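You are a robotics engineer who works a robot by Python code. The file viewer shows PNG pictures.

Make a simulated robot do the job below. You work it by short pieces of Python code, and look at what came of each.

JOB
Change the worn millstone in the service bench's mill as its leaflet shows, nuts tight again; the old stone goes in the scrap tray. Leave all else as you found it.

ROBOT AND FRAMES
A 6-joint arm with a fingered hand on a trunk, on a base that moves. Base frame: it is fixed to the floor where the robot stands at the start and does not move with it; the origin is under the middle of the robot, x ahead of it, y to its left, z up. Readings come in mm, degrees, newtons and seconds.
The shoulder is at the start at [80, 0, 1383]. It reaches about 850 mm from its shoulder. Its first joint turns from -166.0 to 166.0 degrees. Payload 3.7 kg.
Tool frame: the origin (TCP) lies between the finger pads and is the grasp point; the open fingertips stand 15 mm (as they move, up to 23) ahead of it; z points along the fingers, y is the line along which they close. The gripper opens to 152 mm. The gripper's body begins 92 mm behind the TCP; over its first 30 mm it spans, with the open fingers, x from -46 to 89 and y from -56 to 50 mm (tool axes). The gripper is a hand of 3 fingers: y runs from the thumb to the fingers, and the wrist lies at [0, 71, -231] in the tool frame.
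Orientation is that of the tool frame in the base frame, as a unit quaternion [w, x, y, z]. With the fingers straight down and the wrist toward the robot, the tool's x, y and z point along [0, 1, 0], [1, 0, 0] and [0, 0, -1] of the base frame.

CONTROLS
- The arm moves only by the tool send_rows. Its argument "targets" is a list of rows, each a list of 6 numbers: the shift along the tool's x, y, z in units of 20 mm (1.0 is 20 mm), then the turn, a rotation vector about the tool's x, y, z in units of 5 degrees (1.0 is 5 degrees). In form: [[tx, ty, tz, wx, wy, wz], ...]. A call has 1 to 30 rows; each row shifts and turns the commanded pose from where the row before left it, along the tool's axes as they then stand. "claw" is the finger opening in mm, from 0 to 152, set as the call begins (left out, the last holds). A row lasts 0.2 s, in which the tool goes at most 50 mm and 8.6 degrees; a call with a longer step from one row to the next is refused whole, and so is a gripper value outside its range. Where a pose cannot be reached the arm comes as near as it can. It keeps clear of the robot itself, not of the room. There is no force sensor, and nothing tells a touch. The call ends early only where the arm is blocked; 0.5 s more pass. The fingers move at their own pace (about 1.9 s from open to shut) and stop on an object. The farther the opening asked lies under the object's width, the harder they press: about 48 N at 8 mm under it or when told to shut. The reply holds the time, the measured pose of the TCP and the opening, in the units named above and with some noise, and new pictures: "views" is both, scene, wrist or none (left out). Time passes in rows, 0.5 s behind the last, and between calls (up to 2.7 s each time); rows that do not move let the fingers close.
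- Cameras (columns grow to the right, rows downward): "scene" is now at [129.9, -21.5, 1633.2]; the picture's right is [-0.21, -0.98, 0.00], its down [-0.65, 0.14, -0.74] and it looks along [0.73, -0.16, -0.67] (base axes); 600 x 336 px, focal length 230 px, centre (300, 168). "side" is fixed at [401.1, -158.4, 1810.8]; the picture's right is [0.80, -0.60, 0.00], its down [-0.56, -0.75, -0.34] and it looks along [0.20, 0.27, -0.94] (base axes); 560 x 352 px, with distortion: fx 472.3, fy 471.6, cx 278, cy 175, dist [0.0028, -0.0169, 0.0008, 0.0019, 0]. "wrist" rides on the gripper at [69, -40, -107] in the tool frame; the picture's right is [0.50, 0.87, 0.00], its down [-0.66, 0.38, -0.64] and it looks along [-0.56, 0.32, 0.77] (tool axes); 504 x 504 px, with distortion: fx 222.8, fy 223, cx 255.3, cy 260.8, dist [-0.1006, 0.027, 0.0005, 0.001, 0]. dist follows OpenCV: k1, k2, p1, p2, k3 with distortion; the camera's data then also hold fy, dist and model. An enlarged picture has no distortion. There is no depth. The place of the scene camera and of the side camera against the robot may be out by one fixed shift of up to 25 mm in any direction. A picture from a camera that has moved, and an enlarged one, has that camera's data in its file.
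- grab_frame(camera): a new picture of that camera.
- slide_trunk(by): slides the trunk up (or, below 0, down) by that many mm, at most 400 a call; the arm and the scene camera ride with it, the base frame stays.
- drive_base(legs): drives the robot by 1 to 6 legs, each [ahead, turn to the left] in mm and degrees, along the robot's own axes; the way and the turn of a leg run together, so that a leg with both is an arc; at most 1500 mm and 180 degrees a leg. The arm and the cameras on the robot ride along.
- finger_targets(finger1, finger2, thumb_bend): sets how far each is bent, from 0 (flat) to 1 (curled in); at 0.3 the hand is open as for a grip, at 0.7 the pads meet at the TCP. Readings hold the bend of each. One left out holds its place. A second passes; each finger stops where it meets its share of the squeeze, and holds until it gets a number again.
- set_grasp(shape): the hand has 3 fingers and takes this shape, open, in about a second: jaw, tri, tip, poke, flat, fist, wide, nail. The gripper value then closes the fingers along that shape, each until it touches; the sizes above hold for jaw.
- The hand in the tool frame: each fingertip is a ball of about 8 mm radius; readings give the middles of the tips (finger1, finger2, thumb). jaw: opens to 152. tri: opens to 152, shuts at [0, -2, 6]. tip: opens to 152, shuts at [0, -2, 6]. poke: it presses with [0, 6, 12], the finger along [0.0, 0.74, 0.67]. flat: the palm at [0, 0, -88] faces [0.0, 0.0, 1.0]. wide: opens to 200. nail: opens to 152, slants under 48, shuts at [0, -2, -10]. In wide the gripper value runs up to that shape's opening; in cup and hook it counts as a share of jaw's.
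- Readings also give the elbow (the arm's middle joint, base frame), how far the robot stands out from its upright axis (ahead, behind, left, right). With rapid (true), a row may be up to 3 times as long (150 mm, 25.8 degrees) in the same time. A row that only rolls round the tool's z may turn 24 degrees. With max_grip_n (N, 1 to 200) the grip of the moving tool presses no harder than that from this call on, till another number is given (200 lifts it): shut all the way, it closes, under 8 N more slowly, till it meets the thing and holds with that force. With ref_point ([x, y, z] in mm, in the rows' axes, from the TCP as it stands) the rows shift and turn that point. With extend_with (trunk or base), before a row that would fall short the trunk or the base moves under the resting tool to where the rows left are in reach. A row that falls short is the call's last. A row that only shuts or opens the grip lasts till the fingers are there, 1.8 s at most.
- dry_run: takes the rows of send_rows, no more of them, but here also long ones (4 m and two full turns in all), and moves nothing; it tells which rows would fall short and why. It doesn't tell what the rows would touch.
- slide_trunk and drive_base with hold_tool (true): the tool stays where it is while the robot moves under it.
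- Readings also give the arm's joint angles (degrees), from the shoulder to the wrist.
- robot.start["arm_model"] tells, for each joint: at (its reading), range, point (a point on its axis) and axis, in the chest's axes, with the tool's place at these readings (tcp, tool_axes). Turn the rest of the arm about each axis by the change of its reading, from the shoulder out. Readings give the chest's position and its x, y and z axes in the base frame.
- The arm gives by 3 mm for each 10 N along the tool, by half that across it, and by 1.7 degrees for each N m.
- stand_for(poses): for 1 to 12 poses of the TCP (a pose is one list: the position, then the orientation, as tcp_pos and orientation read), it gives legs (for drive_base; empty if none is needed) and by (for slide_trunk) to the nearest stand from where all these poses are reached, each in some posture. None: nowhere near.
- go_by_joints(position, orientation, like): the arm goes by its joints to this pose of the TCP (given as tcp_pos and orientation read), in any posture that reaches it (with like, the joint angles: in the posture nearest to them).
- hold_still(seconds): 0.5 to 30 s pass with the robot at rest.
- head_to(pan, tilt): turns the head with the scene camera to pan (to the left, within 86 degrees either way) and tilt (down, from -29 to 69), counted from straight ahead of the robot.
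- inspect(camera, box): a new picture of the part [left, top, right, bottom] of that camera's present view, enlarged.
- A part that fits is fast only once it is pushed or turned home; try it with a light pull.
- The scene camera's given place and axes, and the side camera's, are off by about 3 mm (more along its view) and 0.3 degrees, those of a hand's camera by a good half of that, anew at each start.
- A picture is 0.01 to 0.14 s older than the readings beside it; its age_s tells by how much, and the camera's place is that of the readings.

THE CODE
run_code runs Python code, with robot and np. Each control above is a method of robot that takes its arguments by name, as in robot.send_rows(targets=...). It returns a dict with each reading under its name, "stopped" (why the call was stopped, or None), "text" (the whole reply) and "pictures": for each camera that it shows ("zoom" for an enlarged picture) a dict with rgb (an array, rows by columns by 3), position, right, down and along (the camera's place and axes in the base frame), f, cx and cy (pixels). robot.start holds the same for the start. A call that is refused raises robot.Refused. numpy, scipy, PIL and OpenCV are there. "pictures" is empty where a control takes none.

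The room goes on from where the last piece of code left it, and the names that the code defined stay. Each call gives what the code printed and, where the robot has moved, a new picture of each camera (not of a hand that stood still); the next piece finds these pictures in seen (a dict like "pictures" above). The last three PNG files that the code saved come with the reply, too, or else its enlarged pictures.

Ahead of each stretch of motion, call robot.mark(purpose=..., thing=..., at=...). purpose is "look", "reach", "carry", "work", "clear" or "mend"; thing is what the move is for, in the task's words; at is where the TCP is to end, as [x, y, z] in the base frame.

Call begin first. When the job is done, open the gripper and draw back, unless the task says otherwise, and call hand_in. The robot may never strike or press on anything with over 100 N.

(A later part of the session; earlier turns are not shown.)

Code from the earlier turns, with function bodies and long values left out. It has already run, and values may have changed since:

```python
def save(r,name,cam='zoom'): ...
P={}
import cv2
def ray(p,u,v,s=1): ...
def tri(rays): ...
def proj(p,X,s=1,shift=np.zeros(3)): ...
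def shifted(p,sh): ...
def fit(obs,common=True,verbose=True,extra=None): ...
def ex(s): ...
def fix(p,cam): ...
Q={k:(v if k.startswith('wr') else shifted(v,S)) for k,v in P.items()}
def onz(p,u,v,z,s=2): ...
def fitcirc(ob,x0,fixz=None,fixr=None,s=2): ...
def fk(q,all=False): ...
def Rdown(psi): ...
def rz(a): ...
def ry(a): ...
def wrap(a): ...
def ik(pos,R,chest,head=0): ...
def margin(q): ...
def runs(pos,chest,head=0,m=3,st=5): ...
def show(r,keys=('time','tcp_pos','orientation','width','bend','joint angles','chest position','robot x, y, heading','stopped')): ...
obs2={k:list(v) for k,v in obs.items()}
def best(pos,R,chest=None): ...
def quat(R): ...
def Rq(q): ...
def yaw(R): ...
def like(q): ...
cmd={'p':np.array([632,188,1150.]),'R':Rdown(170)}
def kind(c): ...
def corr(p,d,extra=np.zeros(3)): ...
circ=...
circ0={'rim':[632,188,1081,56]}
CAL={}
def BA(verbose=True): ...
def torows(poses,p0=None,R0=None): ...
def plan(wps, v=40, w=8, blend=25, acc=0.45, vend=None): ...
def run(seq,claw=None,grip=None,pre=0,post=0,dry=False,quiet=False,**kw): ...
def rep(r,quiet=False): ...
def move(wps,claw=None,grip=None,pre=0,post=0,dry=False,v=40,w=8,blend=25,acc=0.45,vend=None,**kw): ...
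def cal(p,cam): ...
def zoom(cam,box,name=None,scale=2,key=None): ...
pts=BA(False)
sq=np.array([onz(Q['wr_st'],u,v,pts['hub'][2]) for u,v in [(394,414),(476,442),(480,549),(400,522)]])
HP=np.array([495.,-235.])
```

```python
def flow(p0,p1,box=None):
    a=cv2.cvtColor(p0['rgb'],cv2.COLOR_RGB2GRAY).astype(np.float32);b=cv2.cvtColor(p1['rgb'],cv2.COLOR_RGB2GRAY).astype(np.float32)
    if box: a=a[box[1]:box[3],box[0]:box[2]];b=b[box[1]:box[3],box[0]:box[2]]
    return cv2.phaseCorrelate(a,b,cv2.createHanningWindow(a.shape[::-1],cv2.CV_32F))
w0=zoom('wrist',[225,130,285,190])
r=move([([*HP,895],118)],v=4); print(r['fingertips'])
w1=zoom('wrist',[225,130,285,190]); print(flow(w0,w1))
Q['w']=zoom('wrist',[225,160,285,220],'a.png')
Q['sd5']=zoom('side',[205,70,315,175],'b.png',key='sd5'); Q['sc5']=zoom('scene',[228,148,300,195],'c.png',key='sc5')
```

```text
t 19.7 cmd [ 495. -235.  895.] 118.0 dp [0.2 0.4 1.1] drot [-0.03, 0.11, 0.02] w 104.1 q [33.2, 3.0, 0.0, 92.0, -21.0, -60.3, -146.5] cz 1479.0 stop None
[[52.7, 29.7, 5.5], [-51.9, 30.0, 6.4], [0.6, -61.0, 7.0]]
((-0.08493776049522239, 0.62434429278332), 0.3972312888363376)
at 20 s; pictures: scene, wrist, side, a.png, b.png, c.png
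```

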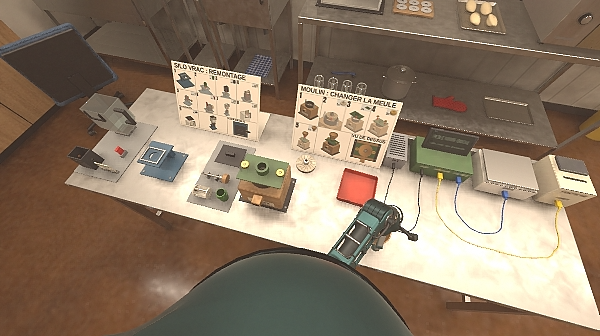

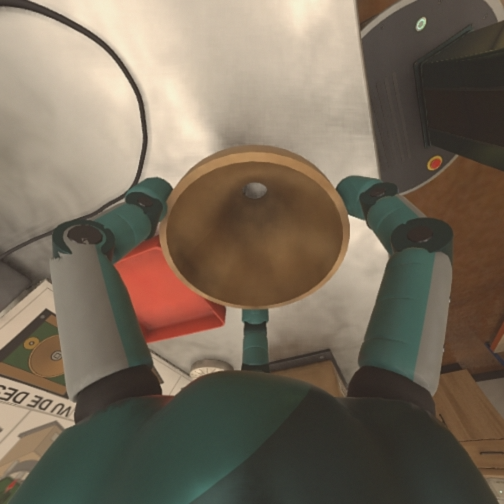

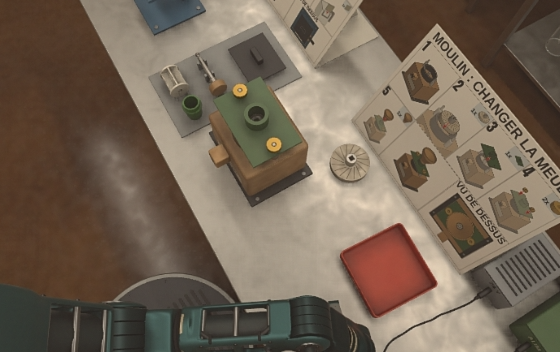

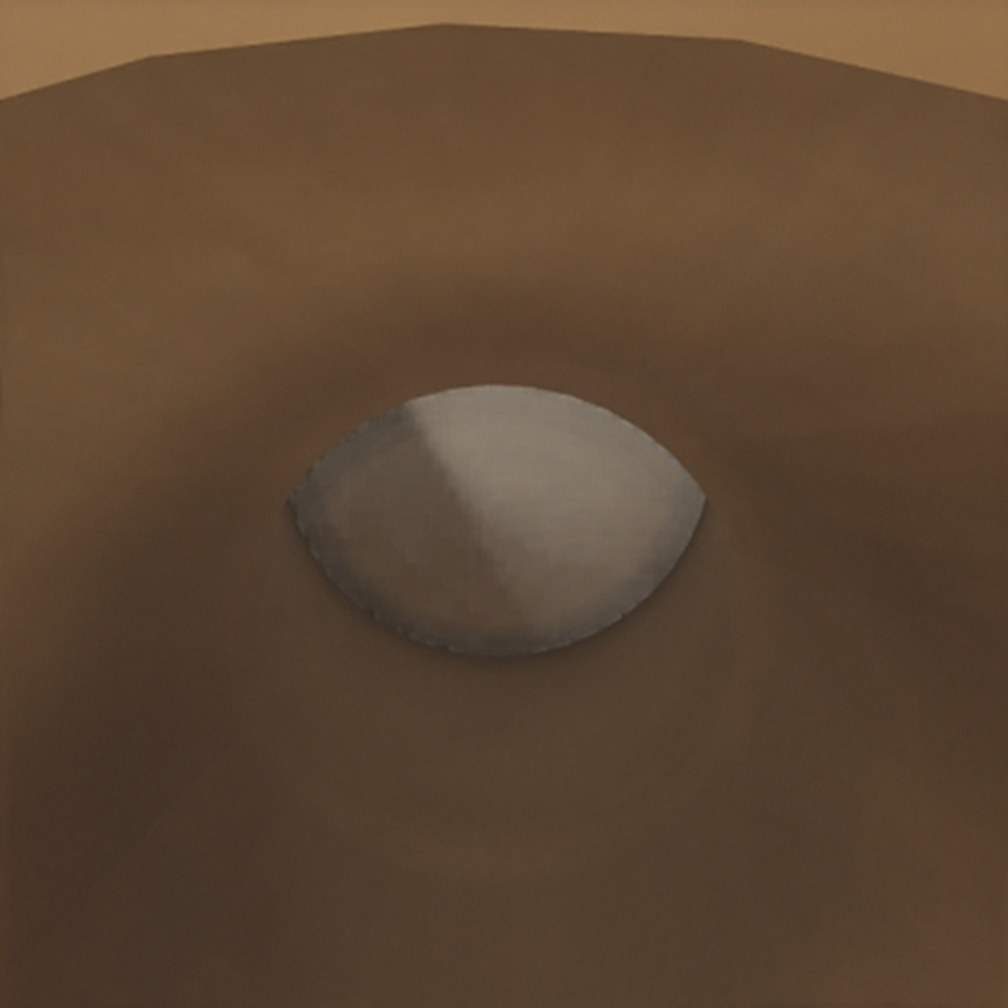

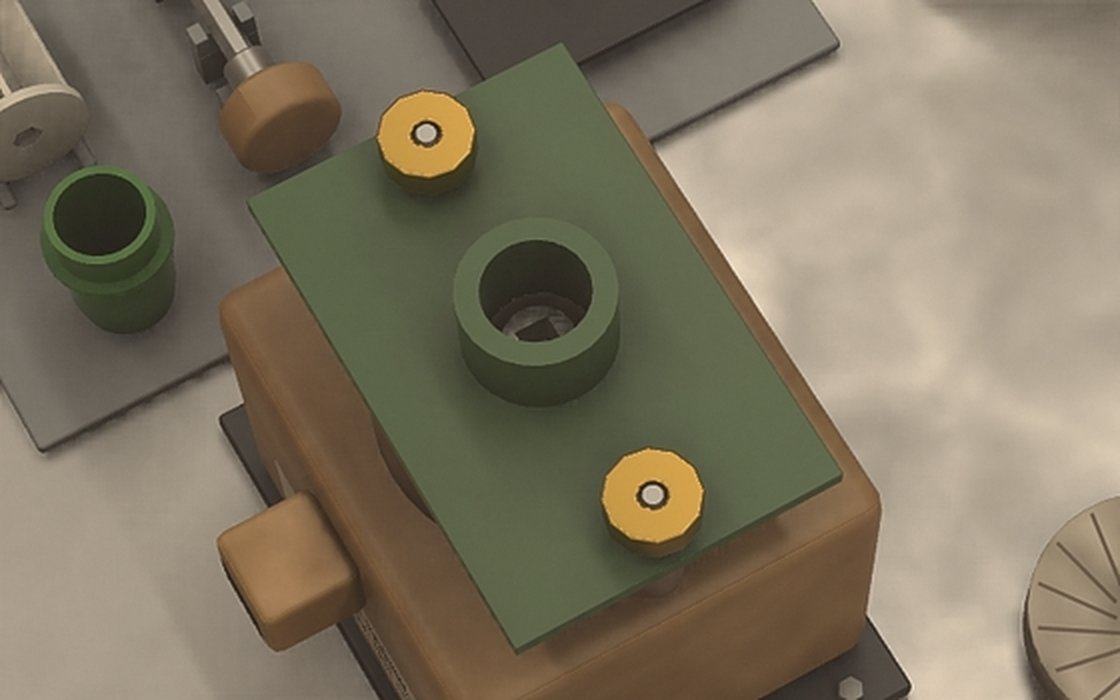

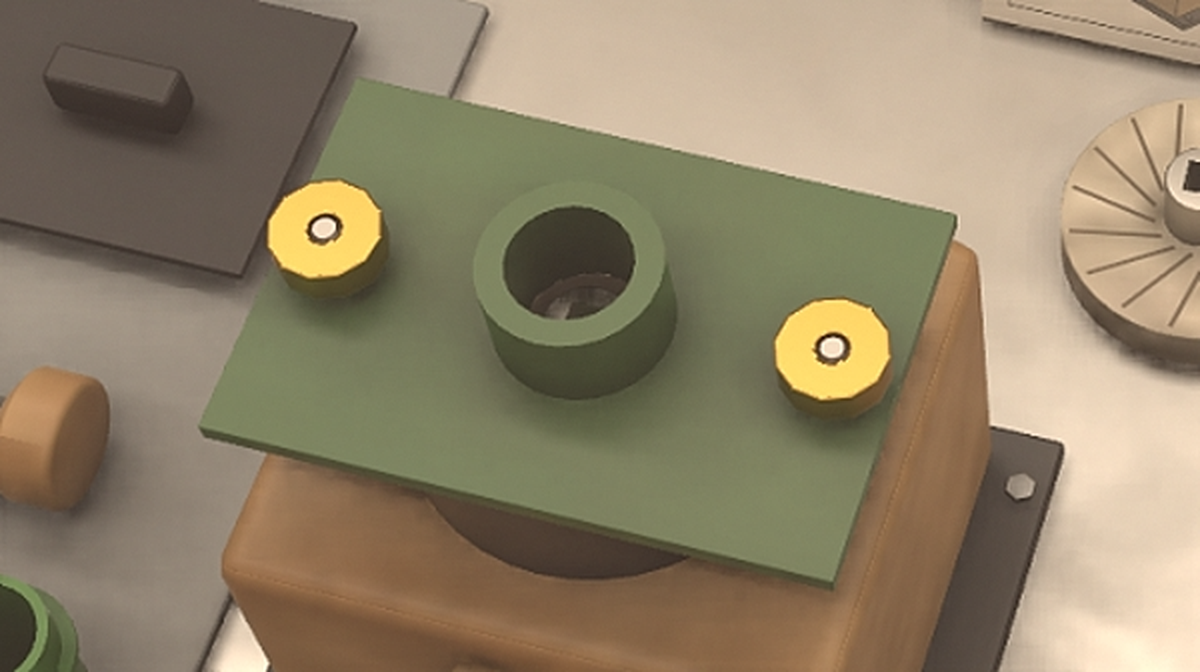

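```python
r=move([([*HP,893.3],118)],v=4); print(r['fingertips'])
w2=zoom('wrist',[225,130,285,190]); print(flow(w1,w2))
for k,(a,b) in dict(studR=((652,494),(832,347)),studL=((426,133),(324,228)),pl_nl=((248,203),(200,428)),pl_nr=((519,649),(832,582)),pl_fr=((842,475),(957,214)),pl_fl=((561,43),(358,79))).items():
    obs2[k]+= [('sd5',*a),('sc5',*b)]
circ['collar']=[('sd5',[(454,293),(537,218),(619,290),(538,366)]),('sc5',[(474,270),(572,181),(666,255),(570,345)])]; circ0['collar']=[631,192,998,24]
circ['bore']=[('sd5',[(479,292),(537,240),(593,290),(538,342)]),('sc5',[(503,268),(572,207),(636,258),(568,320)])]; circ0['bore']=[631,192,998,16]
circ['nutR']=[('sd5',[(602,496),(652,449),(703,494),(652,542)]),('sc5',[(776,352),(833,299),(890,350),(833,402)])]; circ0['nutR']=[623,124,985,15]
circ['nutL']=[('sd5',[(378,136),(426,91),(475,134),(428,178)]),('sc5',[(268,232),(327,181),(382,226),(323,279)])]; circ0['nutL']=[638,259,985,15]
pts=BA()
```

```text
t 20.4 cmd [ 495.  -235.   893.3] 118.0 dp [0.2 0.4 2.5] drot [0.03, -0.11, 0.02] w 104.0 q [33.1, 3.0, 0.0, 91.8, -21.0, -60.2, -146.4] cz 1478.8 stop None
[[52.7, 29.7, 5.5], [-51.9, 30.0, 6.4], [0.6, -61.0, 7.0]]
((0.06117141244632762, 0.5374112913300166), 0.4607605042401701)
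rms 0.4992086243503368 {'S': array([ 13.56, -13.21,   6.2 ]), 'side': array([-0.02,  0.53,  0.01, -0.05, -0.11, -0.24]), 'scene': array([ 0.61, -0.65, -3.33, -0.  ,  0.05, -0.23]), 'wrist': array([-0.34, -0.17, -3.41, -0.06,  0.02,  0.17])}
{'s1': array([-0.36,  0.35,  0.16]), 'sc2': array([ 0.19, -0.18,  0.06]), 'sc5': array([ 0.24, -0.12, -0.18]), 'w1': array([0.54, 0.11, 0.85]), 'wr2': array([-0.82,  0.14, -0.39]), 'wr3': array([-0.18,  0.15, -0.28]), 'wr4': array([ 0.21, -0.07,  0.08])}
pl_nl [586.1 280.5 971. ] [0.7 0.7 1.7]
pl_nr [567.6 114.3 970.7] [0.7 1.1 1.8]
pl_fr [675.9 101.7 971. ] [1.  1.2 2.1]
studR [623.2 123.7 987.8] [0.8 1.1 1.8]
studL [638.5 259.2 987.6] [0.8 0.7 1.7]
b_fr [679.6  89.1 809.5] [1.2 1.2 2.7]
b_nr [560.2 102.5 808.9] [0.8 1.2 2.5]
b_nl [581.2 294.3 810.2] [0.8 0.7 2.1]
c_nr [540.8  96.6 803.8] [0.9 1.3 2.4]
c_nl [564.1 304.  805.1] [0.9 0.8 2.3]
c_fr [697.4  78.4 806.3] [1.6 1.4 3.5]
hub [778.7  46.4 840.9] [1.8 1.4 3.1]
tube [564.7 365.3 861.3] [0.7 0.6 1.9]
m_nl [527.4 519.1 802.1] [1.4 1.5 3.2]
m_nr [507.  332.8 802.2] [1.  1.  2.5]
pl_fl [694.5 268.6 971. ] [1.  0.8 1.8]
b_fl [701.1 279.9 808.8] [2.2 1.8 3.1]
rim [ 631.   191.5 1084.8   56.1] [0.7 0.9 1.8 0.3]
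collar [631.1 191.  999.9  23.9] [1.1 1.2 2.6 0.2]
bore [631.2 191.4 999.3  16.5] [1.1 1.2 2.6 0.2]
nutR [623.1 123.6 986.7  14.6] [1.1 1.3 2.7 0.2]
nutL [638.7 259.2 986.7  14.7] [1.1 1.2 2.7 0.2]
at 20 s; pictures: scene, wrist, side, 065_zoom.png
```

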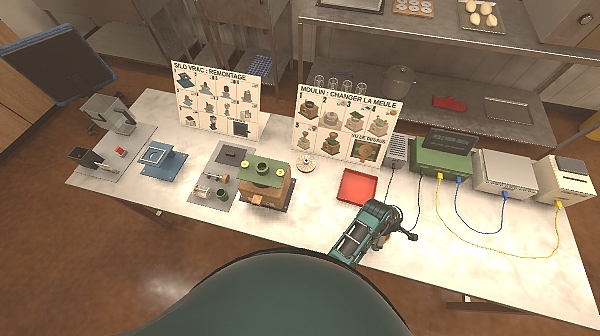

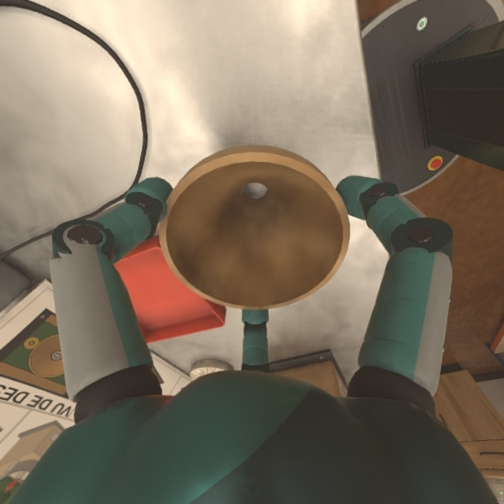

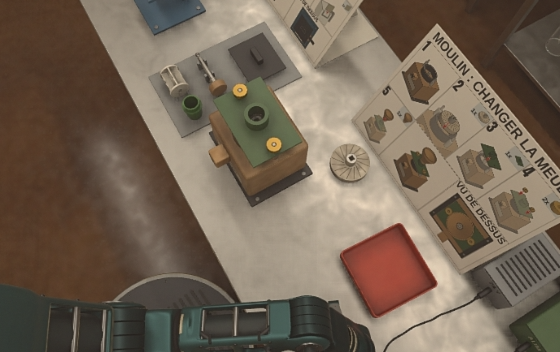

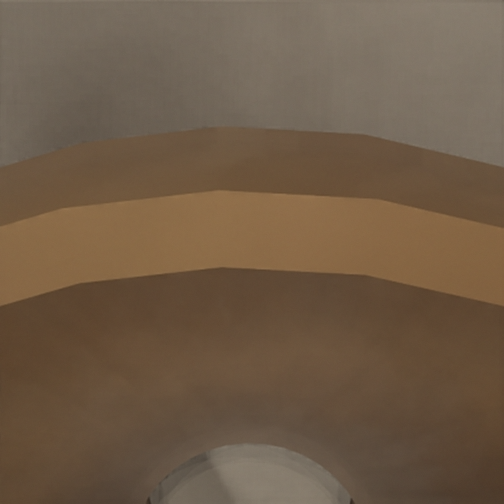

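```python
robot.mark(purpose='clear',thing='hopper of the mill',at=[495,-235,950])
seq=[np.r_[HP,895,118]]*3; cmd_save=cmd['p'].copy(); cmd['p']=np.r_[HP,895.]; seq+=plan([([*HP,950],118)],v=25); cmd['p']=cmd_save
r=run(seq,claw=134)
Q['w']=zoom('wrist',[150,90,360,300],'a.png')
```

```text
t 22.2 cmd [ 495. -235.  950.] 118.0 dp [-0.3  0.2  0.6] drot [0.11, 0.03, 0.02] w 133.8 q [33.2, 3.5, 0.0, 103.2, -19.1, -71.3, -150.9] cz 1478.4 stop None
at 22 s; pictures: scene, wrist, side, a.png
```

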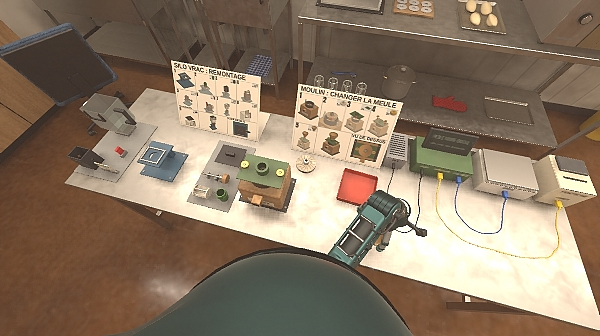

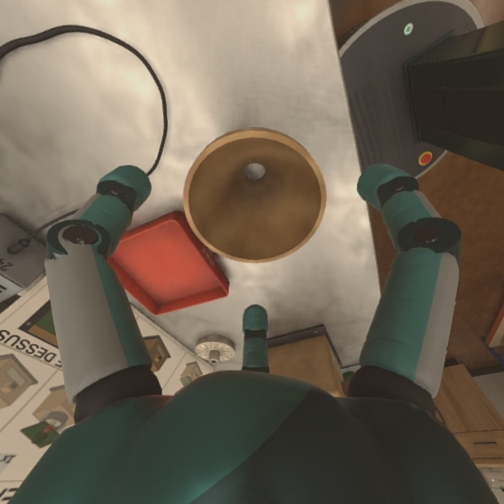

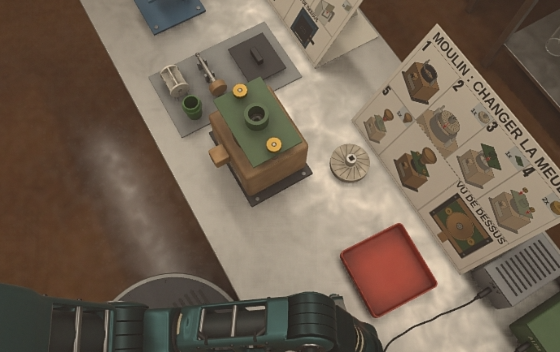

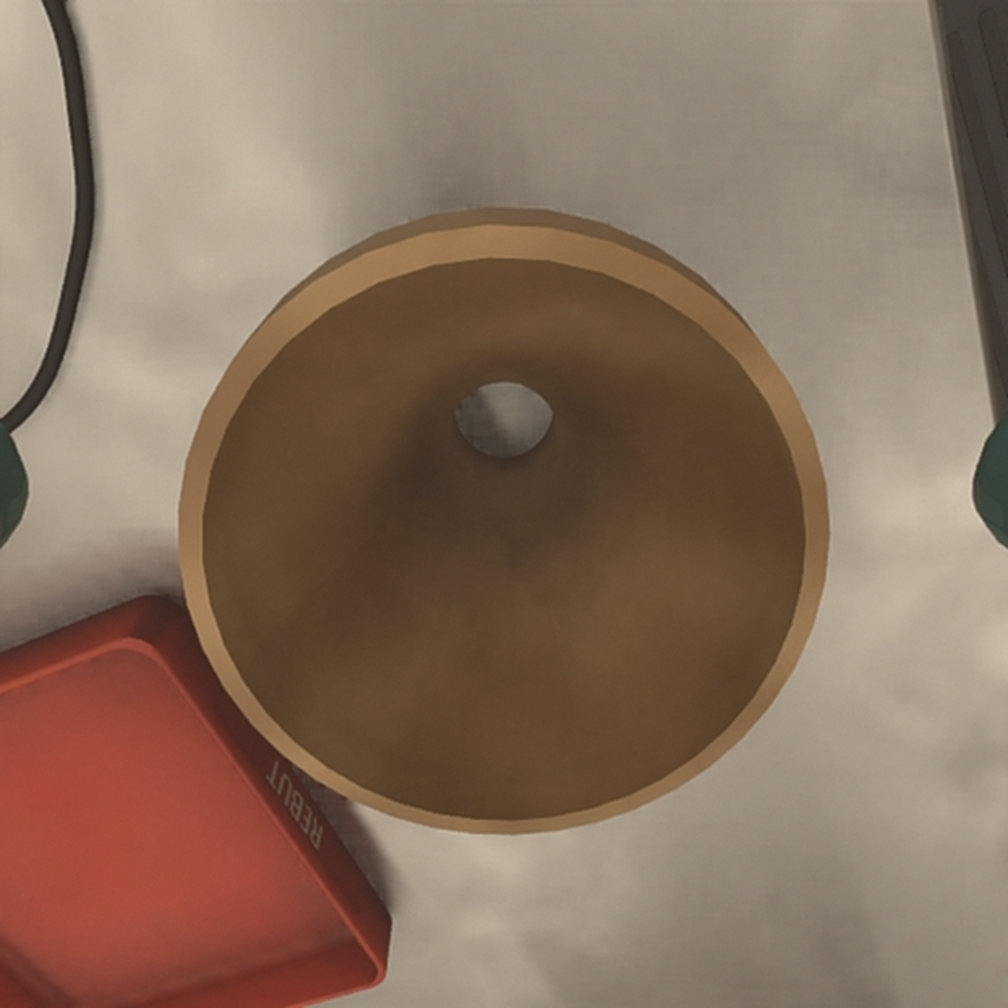

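```python
print(fitcirc([(Q['w'],[(179,520),(505,225),(829,525),(510,834),(285,760),(730,755)])],[495,-235,898,56],fixr=56.1))
CH=np.array([117.,0,1478.5])
NR=np.array([623.2,123.7]);NL=np.array([638.6,259.2])
for N in (NR,NL):
    for z in (987,1000,1020):
        ok=[p for p in range(40,220) if best([*N,z],Rdown(p)) and best([*N,z],Rdown(p))[1]>1.0 and best([*N,z],Rdown(p))[0][5]<0]
        print(N,z,ok[0],ok[-1],len(ok))
```

```text
(array([ 495.7, -236.9,  899.1,   56.1]), np.float64(0.37776136323616716))
[623.2 123.7] 987 90 188 99
[623.2 123.7] 1000 95 188 94
[623.2 123.7] 1020 101 187 87
[638.6 259.2] 987 93 203 111
[638.6 259.2] 1000 87 202 116
[638.6 259.2] 1020 78 202 125
at 22 s; pictures: none, as the robot has not moved
```

```python
robot.mark(purpose='reach',thing='right nut',at=[623,124,987])
r=move([([560,-60,1035],115),([*NR,1035],110),([*NR,1018],103)],claw=42,blend=60); print(r['fingertips'],r['bend'])
Q['w']=zoom('wrist',[130,60,380,310],'a.png',key='wr6'); Q['s']=zoom('side',[220,80,330,180],'b.png',key='sd6'); Q['c']=zoom('scene',[235,130,325,200],'c.png')
```

```text
t 25.1 cmd [ 623.2  123.7 1018. ] 103.0 dp [1.6 2.1 0.9] drot [-0.25, 0.2, -0.03] w 43.0 q [-25.1, 29.2, 0.0, 79.4, -42.8, -112.0, -93.3] cz 1478.4 stop None
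[[24.9, 14.9, 5.4], [-25.7, 14.2, 5.7], [0.1, -29.2, 5.8]] [0.59, 0.59, 0.58]
at 25 s; pictures: scene, wrist, side, a.png, b.png, c.png
```

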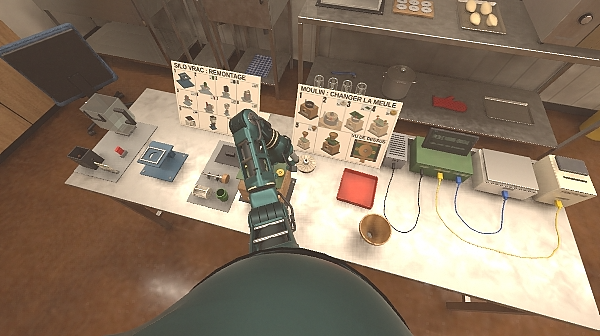

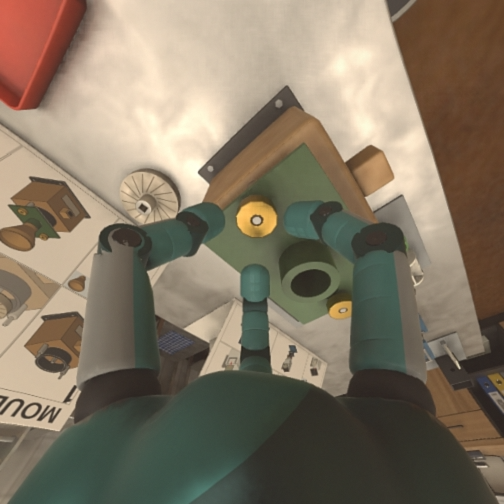

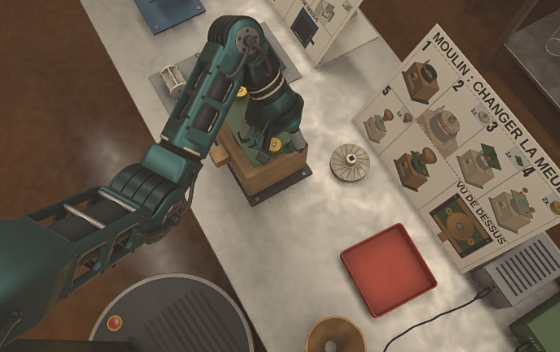

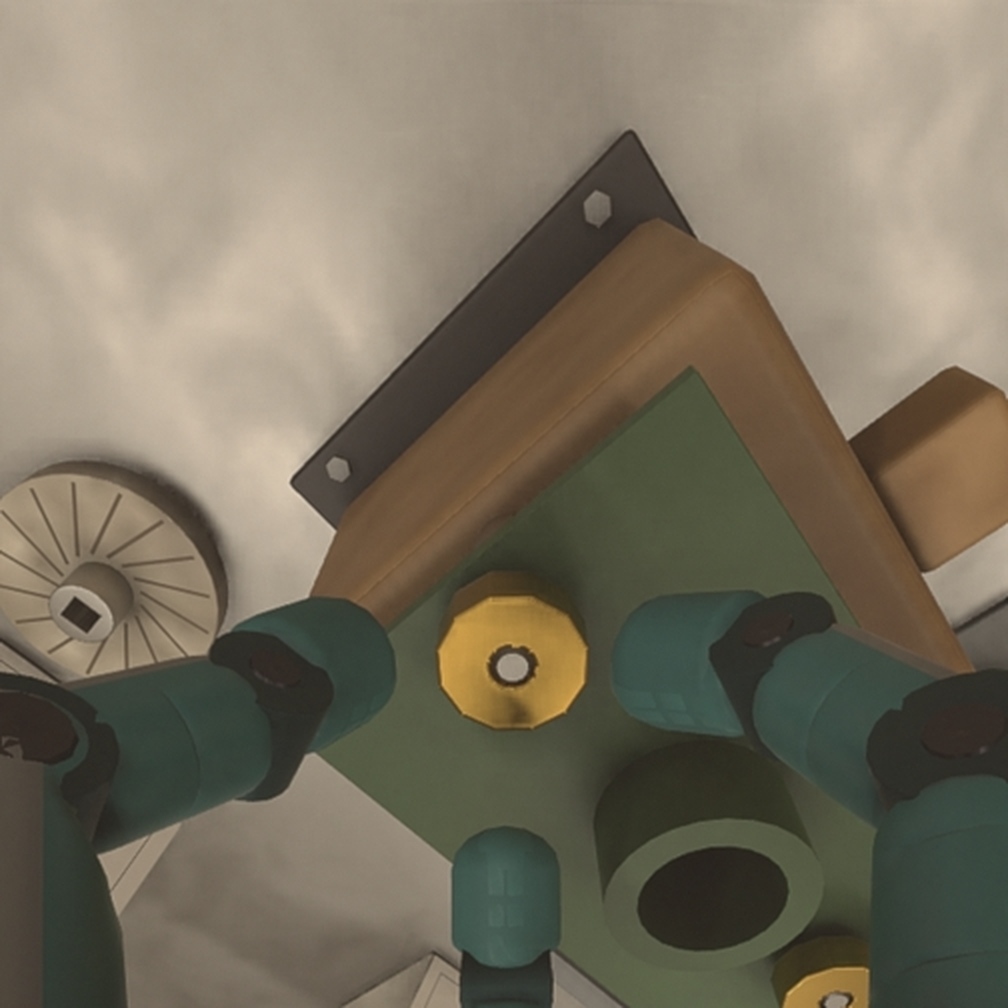

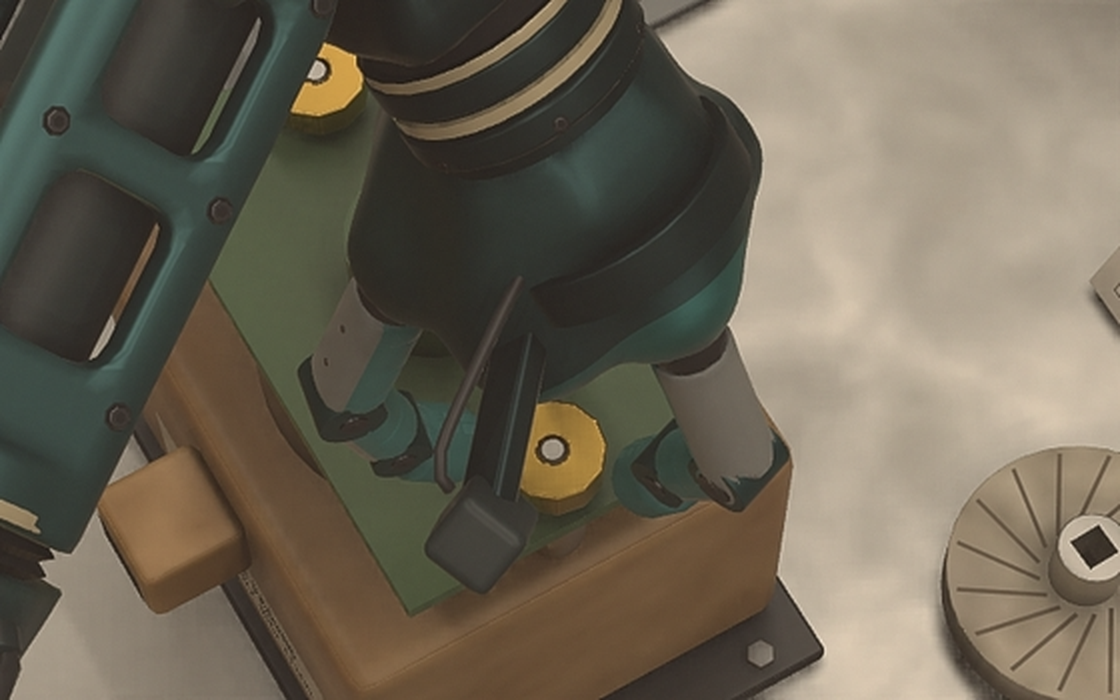

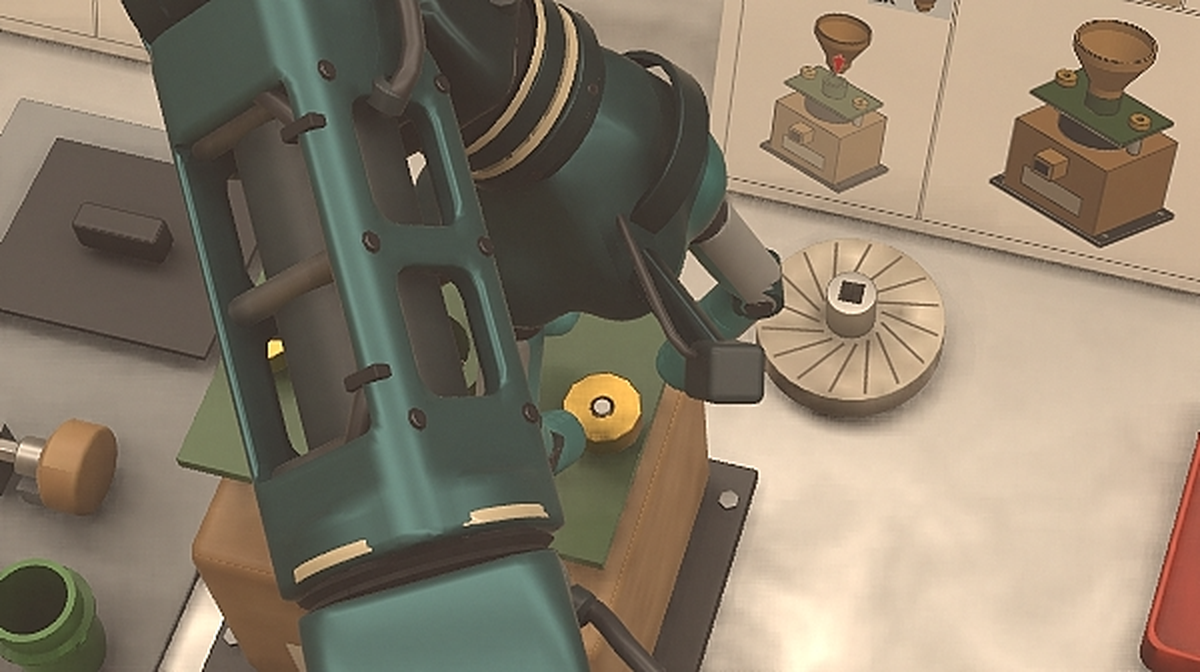

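```python
def toolcam(p,r):
    R=Rq(r['orientation']); q=dict(p); q['position']=R.T@(np.array(p['position'])-r['tcp_pos'])
    for k in ('right','down','along'): q[k]=R.T@np.array(p[k])
    return q
wt=toolcam(Q['w'],r); print(wt['position'], toolcam(P['wr6'],r)['position'])
def fplane(u,v,e,off):
    e=np.array(e,float); n=np.array([-e[1],e[0],0]); 
    if n@wt['position']<0: n=-n
    o,d=ray(wt,u,v,2); X=o+d*(off-n@o)/(n@d); return round(X@np.r_[e,0],1),round(X[2],1)
for nm,uv,e in [('th dist',(274,667),(0,-1)),('th mid',(25,730),(0,-1)),('f1 dist',(768,628),(.866,.5)),('f1 mid',(965,735),(.866,.5)),('f1 dist corner',(831,615),(.866,.5)),('f1 dist corner',(800,592),(.866,.5)),('th corner',(211,650),(0,-1))]:
    print(nm,fplane(*uv,e,8.5))
for nm,uv,e in [('th tip',(396,665),(0,-1)),('th low',(330,598),(0,-1)),('f1 tip',(612,660),(.866,.5)),('f1 low',(680,592),(.866,.5))]:
    print(nm,fplane(*uv,e,0))
print('stud',onz(Q['w'],512,667,987.7),'nut',fitcirc([(Q['w'],[(439,660),(512,596),(586,665),(512,729)])],[623,124,986,14.7],fixr=14.7))
```

```text
[  69.9  -44.  -106. ] [  68.1  -42.6 -103.6]
th dist (np.float64(43.2), np.float64(-12.9))
th mid (np.float64(61.8), np.float64(-40.8))
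f1 dist (np.float64(43.1), np.float64(-2.7))
f1 mid (np.float64(55.0), np.float64(-37.3))
f1 dist corner (np.float64(50.8), np.float64(-6.5))
f1 dist corner (np.float64(49.0), np.float64(2.3))
th corner (np.float64(50.8), np.float64(-15.3))
th tip (np.float64(25.2), np.float64(16.0))
th low (np.float64(39.0), np.float64(27.0))
f1 tip (np.float64(18.1), np.float64(23.6))
f1 low (np.float64(33.2), np.float64(35.1))
stud [623.7 121.9 987.7] nut (array([625.9, 124.1, 982. ,  14.7]), np.float64(0.12575261489327685))
at 25 s; pictures: none, as the robot has not moved
```

```python
WT0=toolcam(robot.start['pictures']['wrist'],robot.start); print({k:np.round(WT0[k],4).tolist() for k in ('position','right','down','along')})
c30,s30,c40,s40=np.cos(np.pi/6),.5,np.cos(np.radians(40)),np.sin(np.radians(40))
NOM=dict(position=np.array([69.,-39.8,-106.5]),right=np.array([s30,c30,0]),down=np.array([-c30*c40,s30*c40,-s40]),along=np.array([-c30*s40,s30*s40,c40]))
def intool(p):
    q=dict(p); q.update(NOM); return corr(q,CAL['wrist'])
def toolpose(p):
    B=np.c_[p['right'],p['down'],p['along']]; Bn=np.c_[NOM['right'],NOM['down'],NOM['along']]
    R=B@Bn.T; return np.array(p['position'])-R@NOM['position'],R
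for k in ('wr_mill','wr2','wr3','wr4','wr6'):
    t,R=toolpose(P[k]); print(k,t,round(yaw(R),2),np.round(R[:,2],4).tolist())
wt=intool(P['wr6']); print(wt['position'])
for nm,uv,e in [('th dist',(274,667),(0,-1)),('th mid',(25,730),(0,-1)),('f1 dist',(768,628),(.866,.5)),('f1 mid',(965,735),(.866,.5)),('f1 dist corner',(831,615),(.866,.5)),('f1 dist corner',(800,592),(.866,.5)),('th corner',(211,650),(0,-1))]:
    print(nm,fplane(*uv,e,8.5))
for nm,uv,e in [('th tip',(396,665),(0,-1)),('th low',(330,598),(0,-1)),('f1 tip',(612,660),(.866,.5)),('f1 low',(680,592),(.866,.5))]:
    print(nm,fplane(*uv,e,0))
print([proj(wt,t,2) for t in r['fingertips']])
for k,uv in dict(studR=(512,667),pl_nr=(694,367),b_nr=(597,208),b_fr=(338,468),hub=(80,613),studL=(838,1000)).items():
    print(k,proj(Q['w'],pts[k],2),uv)
```

```text
{'position': [69.0, -38.8, -105.2], 'right': [0.5006, 0.8656, 0.0005], 'down': [-0.6628, 0.3836, -0.6431], 'along': [-0.557, 0.3216, 0.7658]}
wr_mill [ 373.4  469.5 1036.3] 0.04 [-0.0002, -0.0006, -1.0]
wr2 [ 490.5  470.3 1132.4] 0.16 [0.0017, -0.0013, -1.0]
wr3 [ 632.6  187.5 1149.3] 169.84 [-0.0036, 0.0022, -1.0]
wr4 [ 620.8  149.2 1139.9] 159.94 [-0.0013, -0.0006, -1.0]
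wr6 [ 626.6  123.6 1016.3] 102.96 [-0.0012, -0.0011, -1.0]
[  70.8  -41.3 -109. ]
th dist (np.float64(40.6), np.float64(-13.9))
th mid (np.float64(59.5), np.float64(-42.4))
f1 dist (np.float64(45.3), np.float64(-7.9))
f1 mid (np.float64(56.9), np.float64(-41.9))
f1 dist corner (np.float64(52.8), np.float64(-11.6))
f1 dist corner (np.float64(51.1), np.float64(-3.0))
th corner (np.float64(48.4), np.float64(-16.3))
th tip (np.float64(22.4), np.float64(15.6))
th low (np.float64(36.5), np.float64(26.9))
f1 tip (np.float64(20.9), np.float64(18.4))
f1 low (np.float64(35.7), np.float64(29.7))
[array([667.1, 680. ]), array([506.2, 874.4]), array([351.1, 676.5])]
studR [520.5 671.4] (512, 667)
pl_nr [703.9 376.3] (694, 367)
b_nr [602.  207.8] (597, 208)
b_fr [341.8 470.3] (338, 468)
hub [ 81.6 617.3] (80, 613)
studL [ 843.4 1004.4] (838, 1000)
at 25 s; pictures: none, as the robot has not moved
```

```python
def incmd(p,pos=None,psi=None):
    # wrist picture placed by the commanded pose
    q=intool(p); pos=cmd['p'] if pos is None else pos; R=cmd['R'] if psi is None else Rdown(psi)
    o=dict(q); o['position']=pos+R@q['position']
    for k in ('right','down','along'): o[k]=R@q[k]
    return o
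wc=incmd(P['wr6'])
for k,uv in dict(studR=(512,667),pl_nr=(694,367),b_nr=(597,208),b_fr=(338,468),hub=(80,613),studL=(838,1000)).items():
    print(k,proj(wc,pts[k],2),uv,onz(wc,*uv,pts[k][2])-pts[k])
print('collar',fitcirc([(wc,[(605,895),(712,819),(823,885),(715,970)])],[631,191,1000,24],fixr=23.9))
Q['w']=zoom('wrist',[225,185,290,250],'a.png',key='wr7')
```

```text
studR [508.3 677.8] (512, 667) [-2.2 -1.1  0. ]
pl_nr [686.8 389.5] (694, 367) [-3.1 -1.8  0. ]
b_nr [593.8 215.9] (597, 208) [-2.  -0.7  0. ]
b_fr [337.  474.6] (338, 468) [-2.2 -1.1  0. ]
hub [ 79.  620.1] (80, 613) [-3.1 -1.   0. ]
studL [ 830.2 1004.4] (838, 1000) [-2.5 -0.1  0. ]
collar (array([ 628.3,  189.6, 1001. ,   23.9]), np.float64(0.09087893875108395))
at 25 s; pictures: a.png
```

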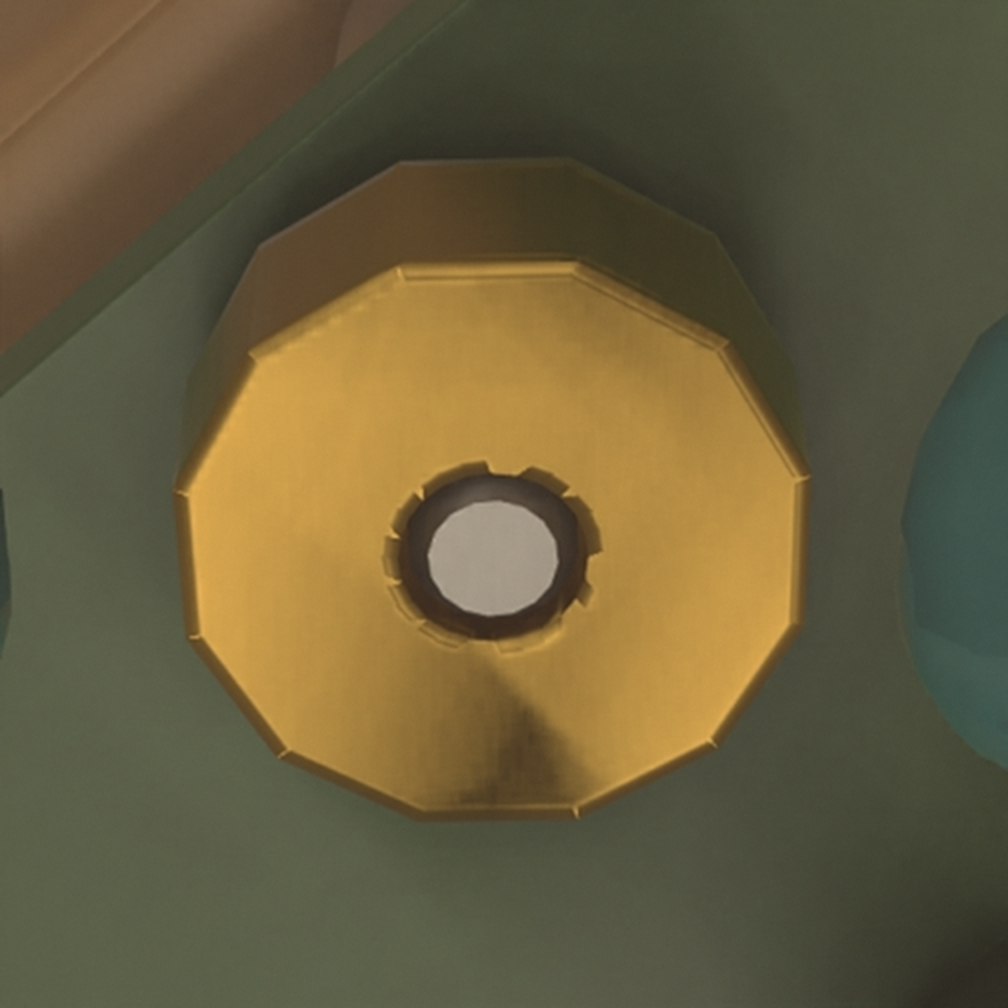

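```python
r=move([([622.5,123.2,988.5],96)],v=14)
Q['w']=zoom('wrist',[170,170,340,340],'a.png',key='wr8')
wc=incmd(P['wr8']); print(proj(wc,pts['studR'],2),proj(Q['w'],pts['studR'],2),toolpose(P['wr8'])[0])
```

```text
t 26.3 cmd [622.5 123.2 988.5] 96.0 dp [-1.1  0.6 -0.1] drot [-0.24, 0.22, -0.16] w 43.1 q [-24.8, 29.6, 0.0, 72.3, -40.9, -111.5, -83.3] cz 1478.4 stop None
[509.  472.8] [515.2 458.2] [624.  123.5 989.3]
at 26 s; pictures: scene, wrist, side, a.png
```

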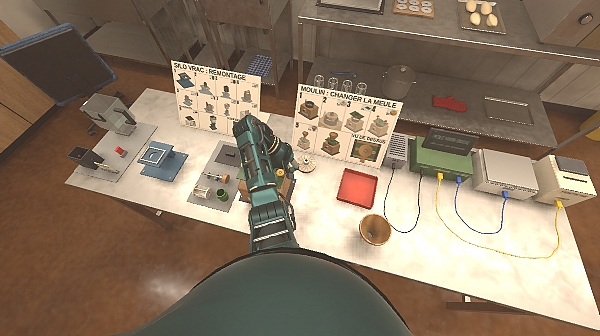

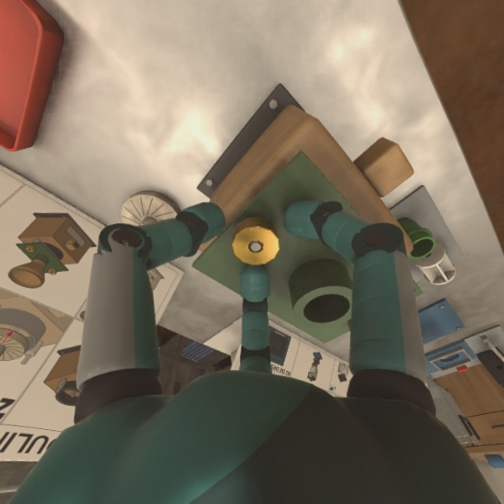

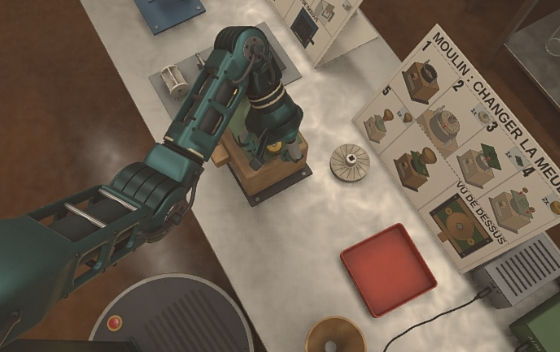

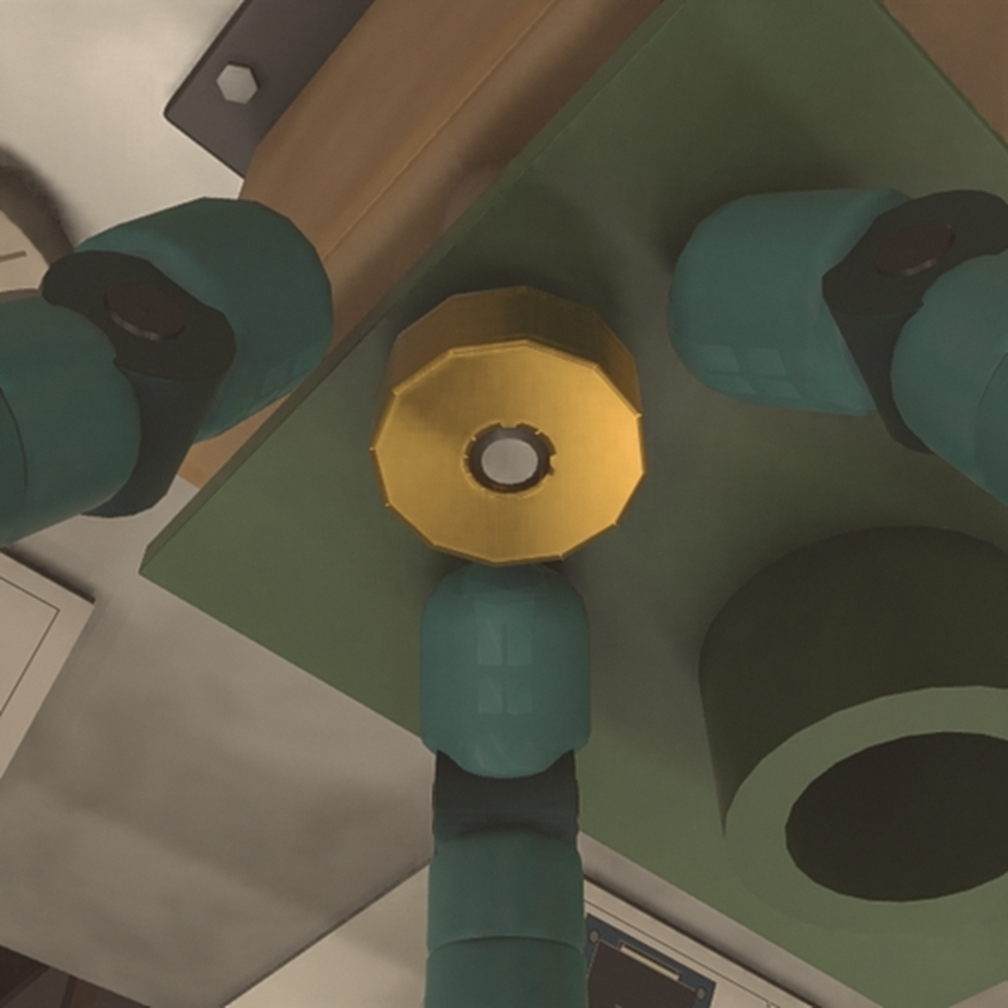

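```python
robot.mark(purpose='work',thing='right nut: unscrew',at=[623,124,988])
r=run([],claw=18,grip=40,pre=1); print(r['fingertips'],r['bend'])
Q['w']=zoom('wrist',[140,140,370,370],'a.png',key='wr9'); Q['s']=zoom('side',[240,115,315,180],'b.png')
```

```text
t 27.3 cmd [622.5 123.2 988.5] 96.0 dp [ 0.9  0.2 -1.6] drot [-0.25, 0.33, -0.16] w 29.6 q [-24.8, 29.6, 0.0, 72.1, -40.9, -111.3, -83.2] cz 1478.4 stop None
[[18.3, 9.9, 4.5], [-15.6, 9.2, 3.3], [0.7, -18.6, 4.0]] [0.64, 0.66, 0.63]
at 27 s; pictures: scene, wrist, side, a.png, b.png
```

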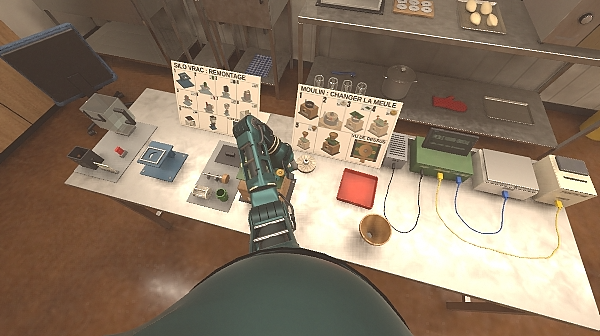

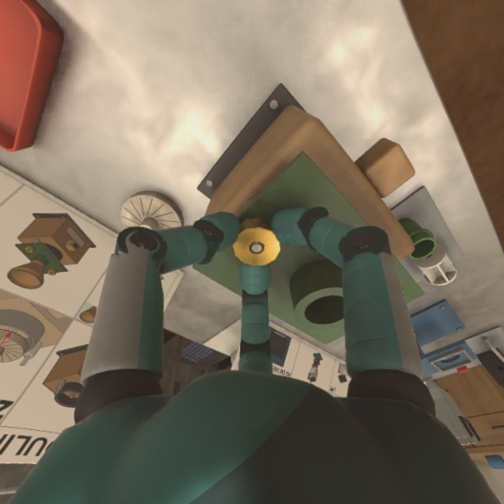

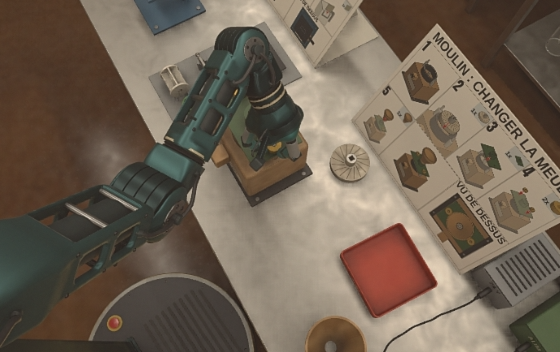

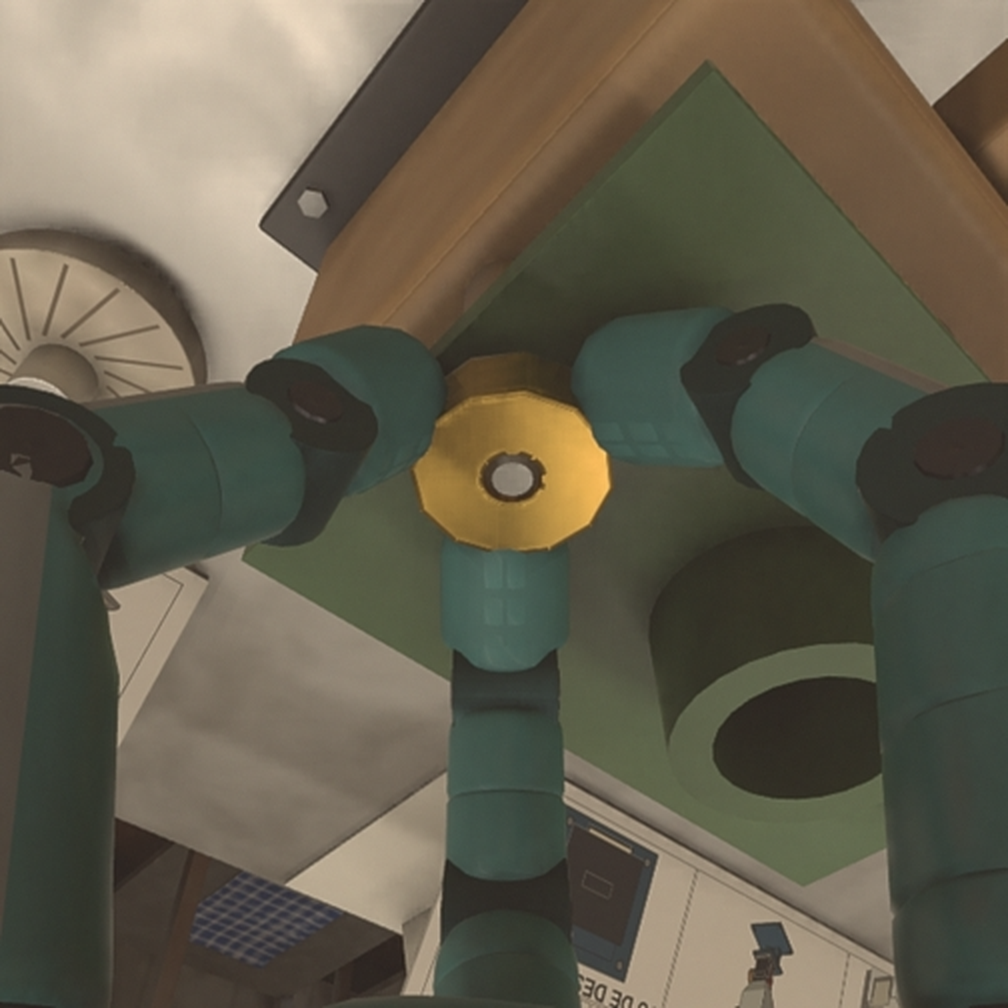

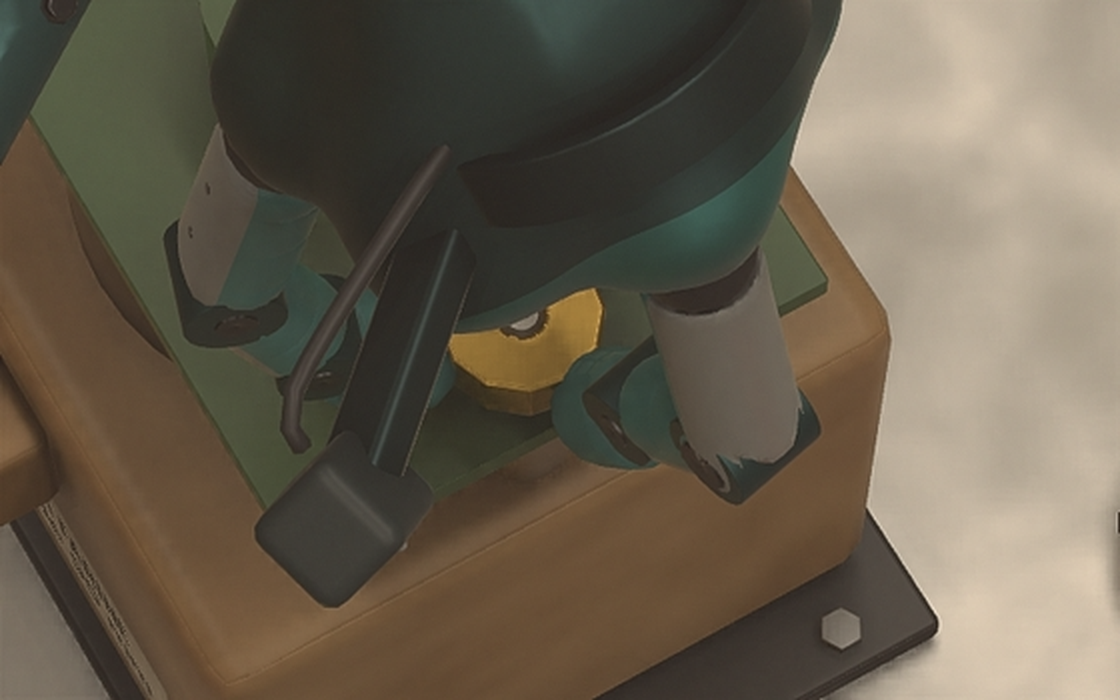

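```python
wt=intool(P['wr9'])
for nm,uv,e in [('th dist',(313,403),(0,-1)),('th mid',(35,445),(0,-1)),('f1 dist',(746,345),(.866,.5)),('f1 mid',(960,448),(.866,.5)),('f1 corner',(815,335),(.866,.5)),('f1 corner',(805,315),(.866,.5)),('f1 corner',(785,305),(.866,.5)),('th corner',(247,382),(0,-1)),('th corner',(262,362),(0,-1))]:
    print(nm,fplane(*uv,e,8.5),fplane(*uv,e,7.5))
print([proj(wt,t,2) for t in r['fingertips']])
print('stud in tool',onz(wt,512,478,0),onz(wt,512,478,1.5))
```

```text
th dist (np.float64(31.7), np.float64(-15.4)) (np.float64(31.6), np.float64(-13.9))
th mid (np.float64(54.3), np.float64(-40.2)) (np.float64(54.5), np.float64(-39.1))
f1 dist (np.float64(38.4), np.float64(-7.8)) (np.float64(38.4), np.float64(-6.2))
f1 mid (np.float64(52.3), np.float64(-39.7)) (np.float64(52.4), np.float64(-38.6))
f1 corner (np.float64(45.9), np.float64(-12.3)) (np.float64(46.0), np.float64(-10.8))
f1 corner (np.float64(46.0), np.float64(-7.4)) (np.float64(46.1), np.float64(-5.8))
f1 corner (np.float64(44.5), np.float64(-3.2)) (np.float64(44.5), np.float64(-1.5))
th corner (np.float64(39.5), np.float64(-17.1)) (np.float64(39.5), np.float64(-15.6))
th corner (np.float64(38.8), np.float64(-11.9)) (np.float64(38.7), np.float64(-10.4))
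[array([632.2, 401.1]), array([509.9, 558.1]), array([399. , 409.6])]
stud in tool [0.7 0.1 0. ] [-0.2  0.7  1.5]
at 27 s; pictures: none, as the robot has not moved
```

```python
r=move([([622.8,123.2,988.5],143)],w=12); print(r['fingertips'],r['bend'])
Q['w']=zoom('wrist',[140,140,370,370],'a.png',key='wr10'); Q['s']=zoom('side',[240,105,315,170],'b.png')
```

```text
t 29.0 cmd [622.8 123.2 988.5] 143.0 dp [2.6 1.3 0.3] drot [1.28, -0.0, -1.05] w 27.2 q [-23.5, 19.4, 0.0, 89.7, -33.4, -87.5, -123.1] cz 1478.1 stop None
[[19.2, 11.1, 5.0], [-15.0, 9.2, 5.4], [0.2, -15.7, 2.6]] [0.63, 0.66, 0.64]
at 29 s; pictures: scene, wrist, side, a.png, b.png
```

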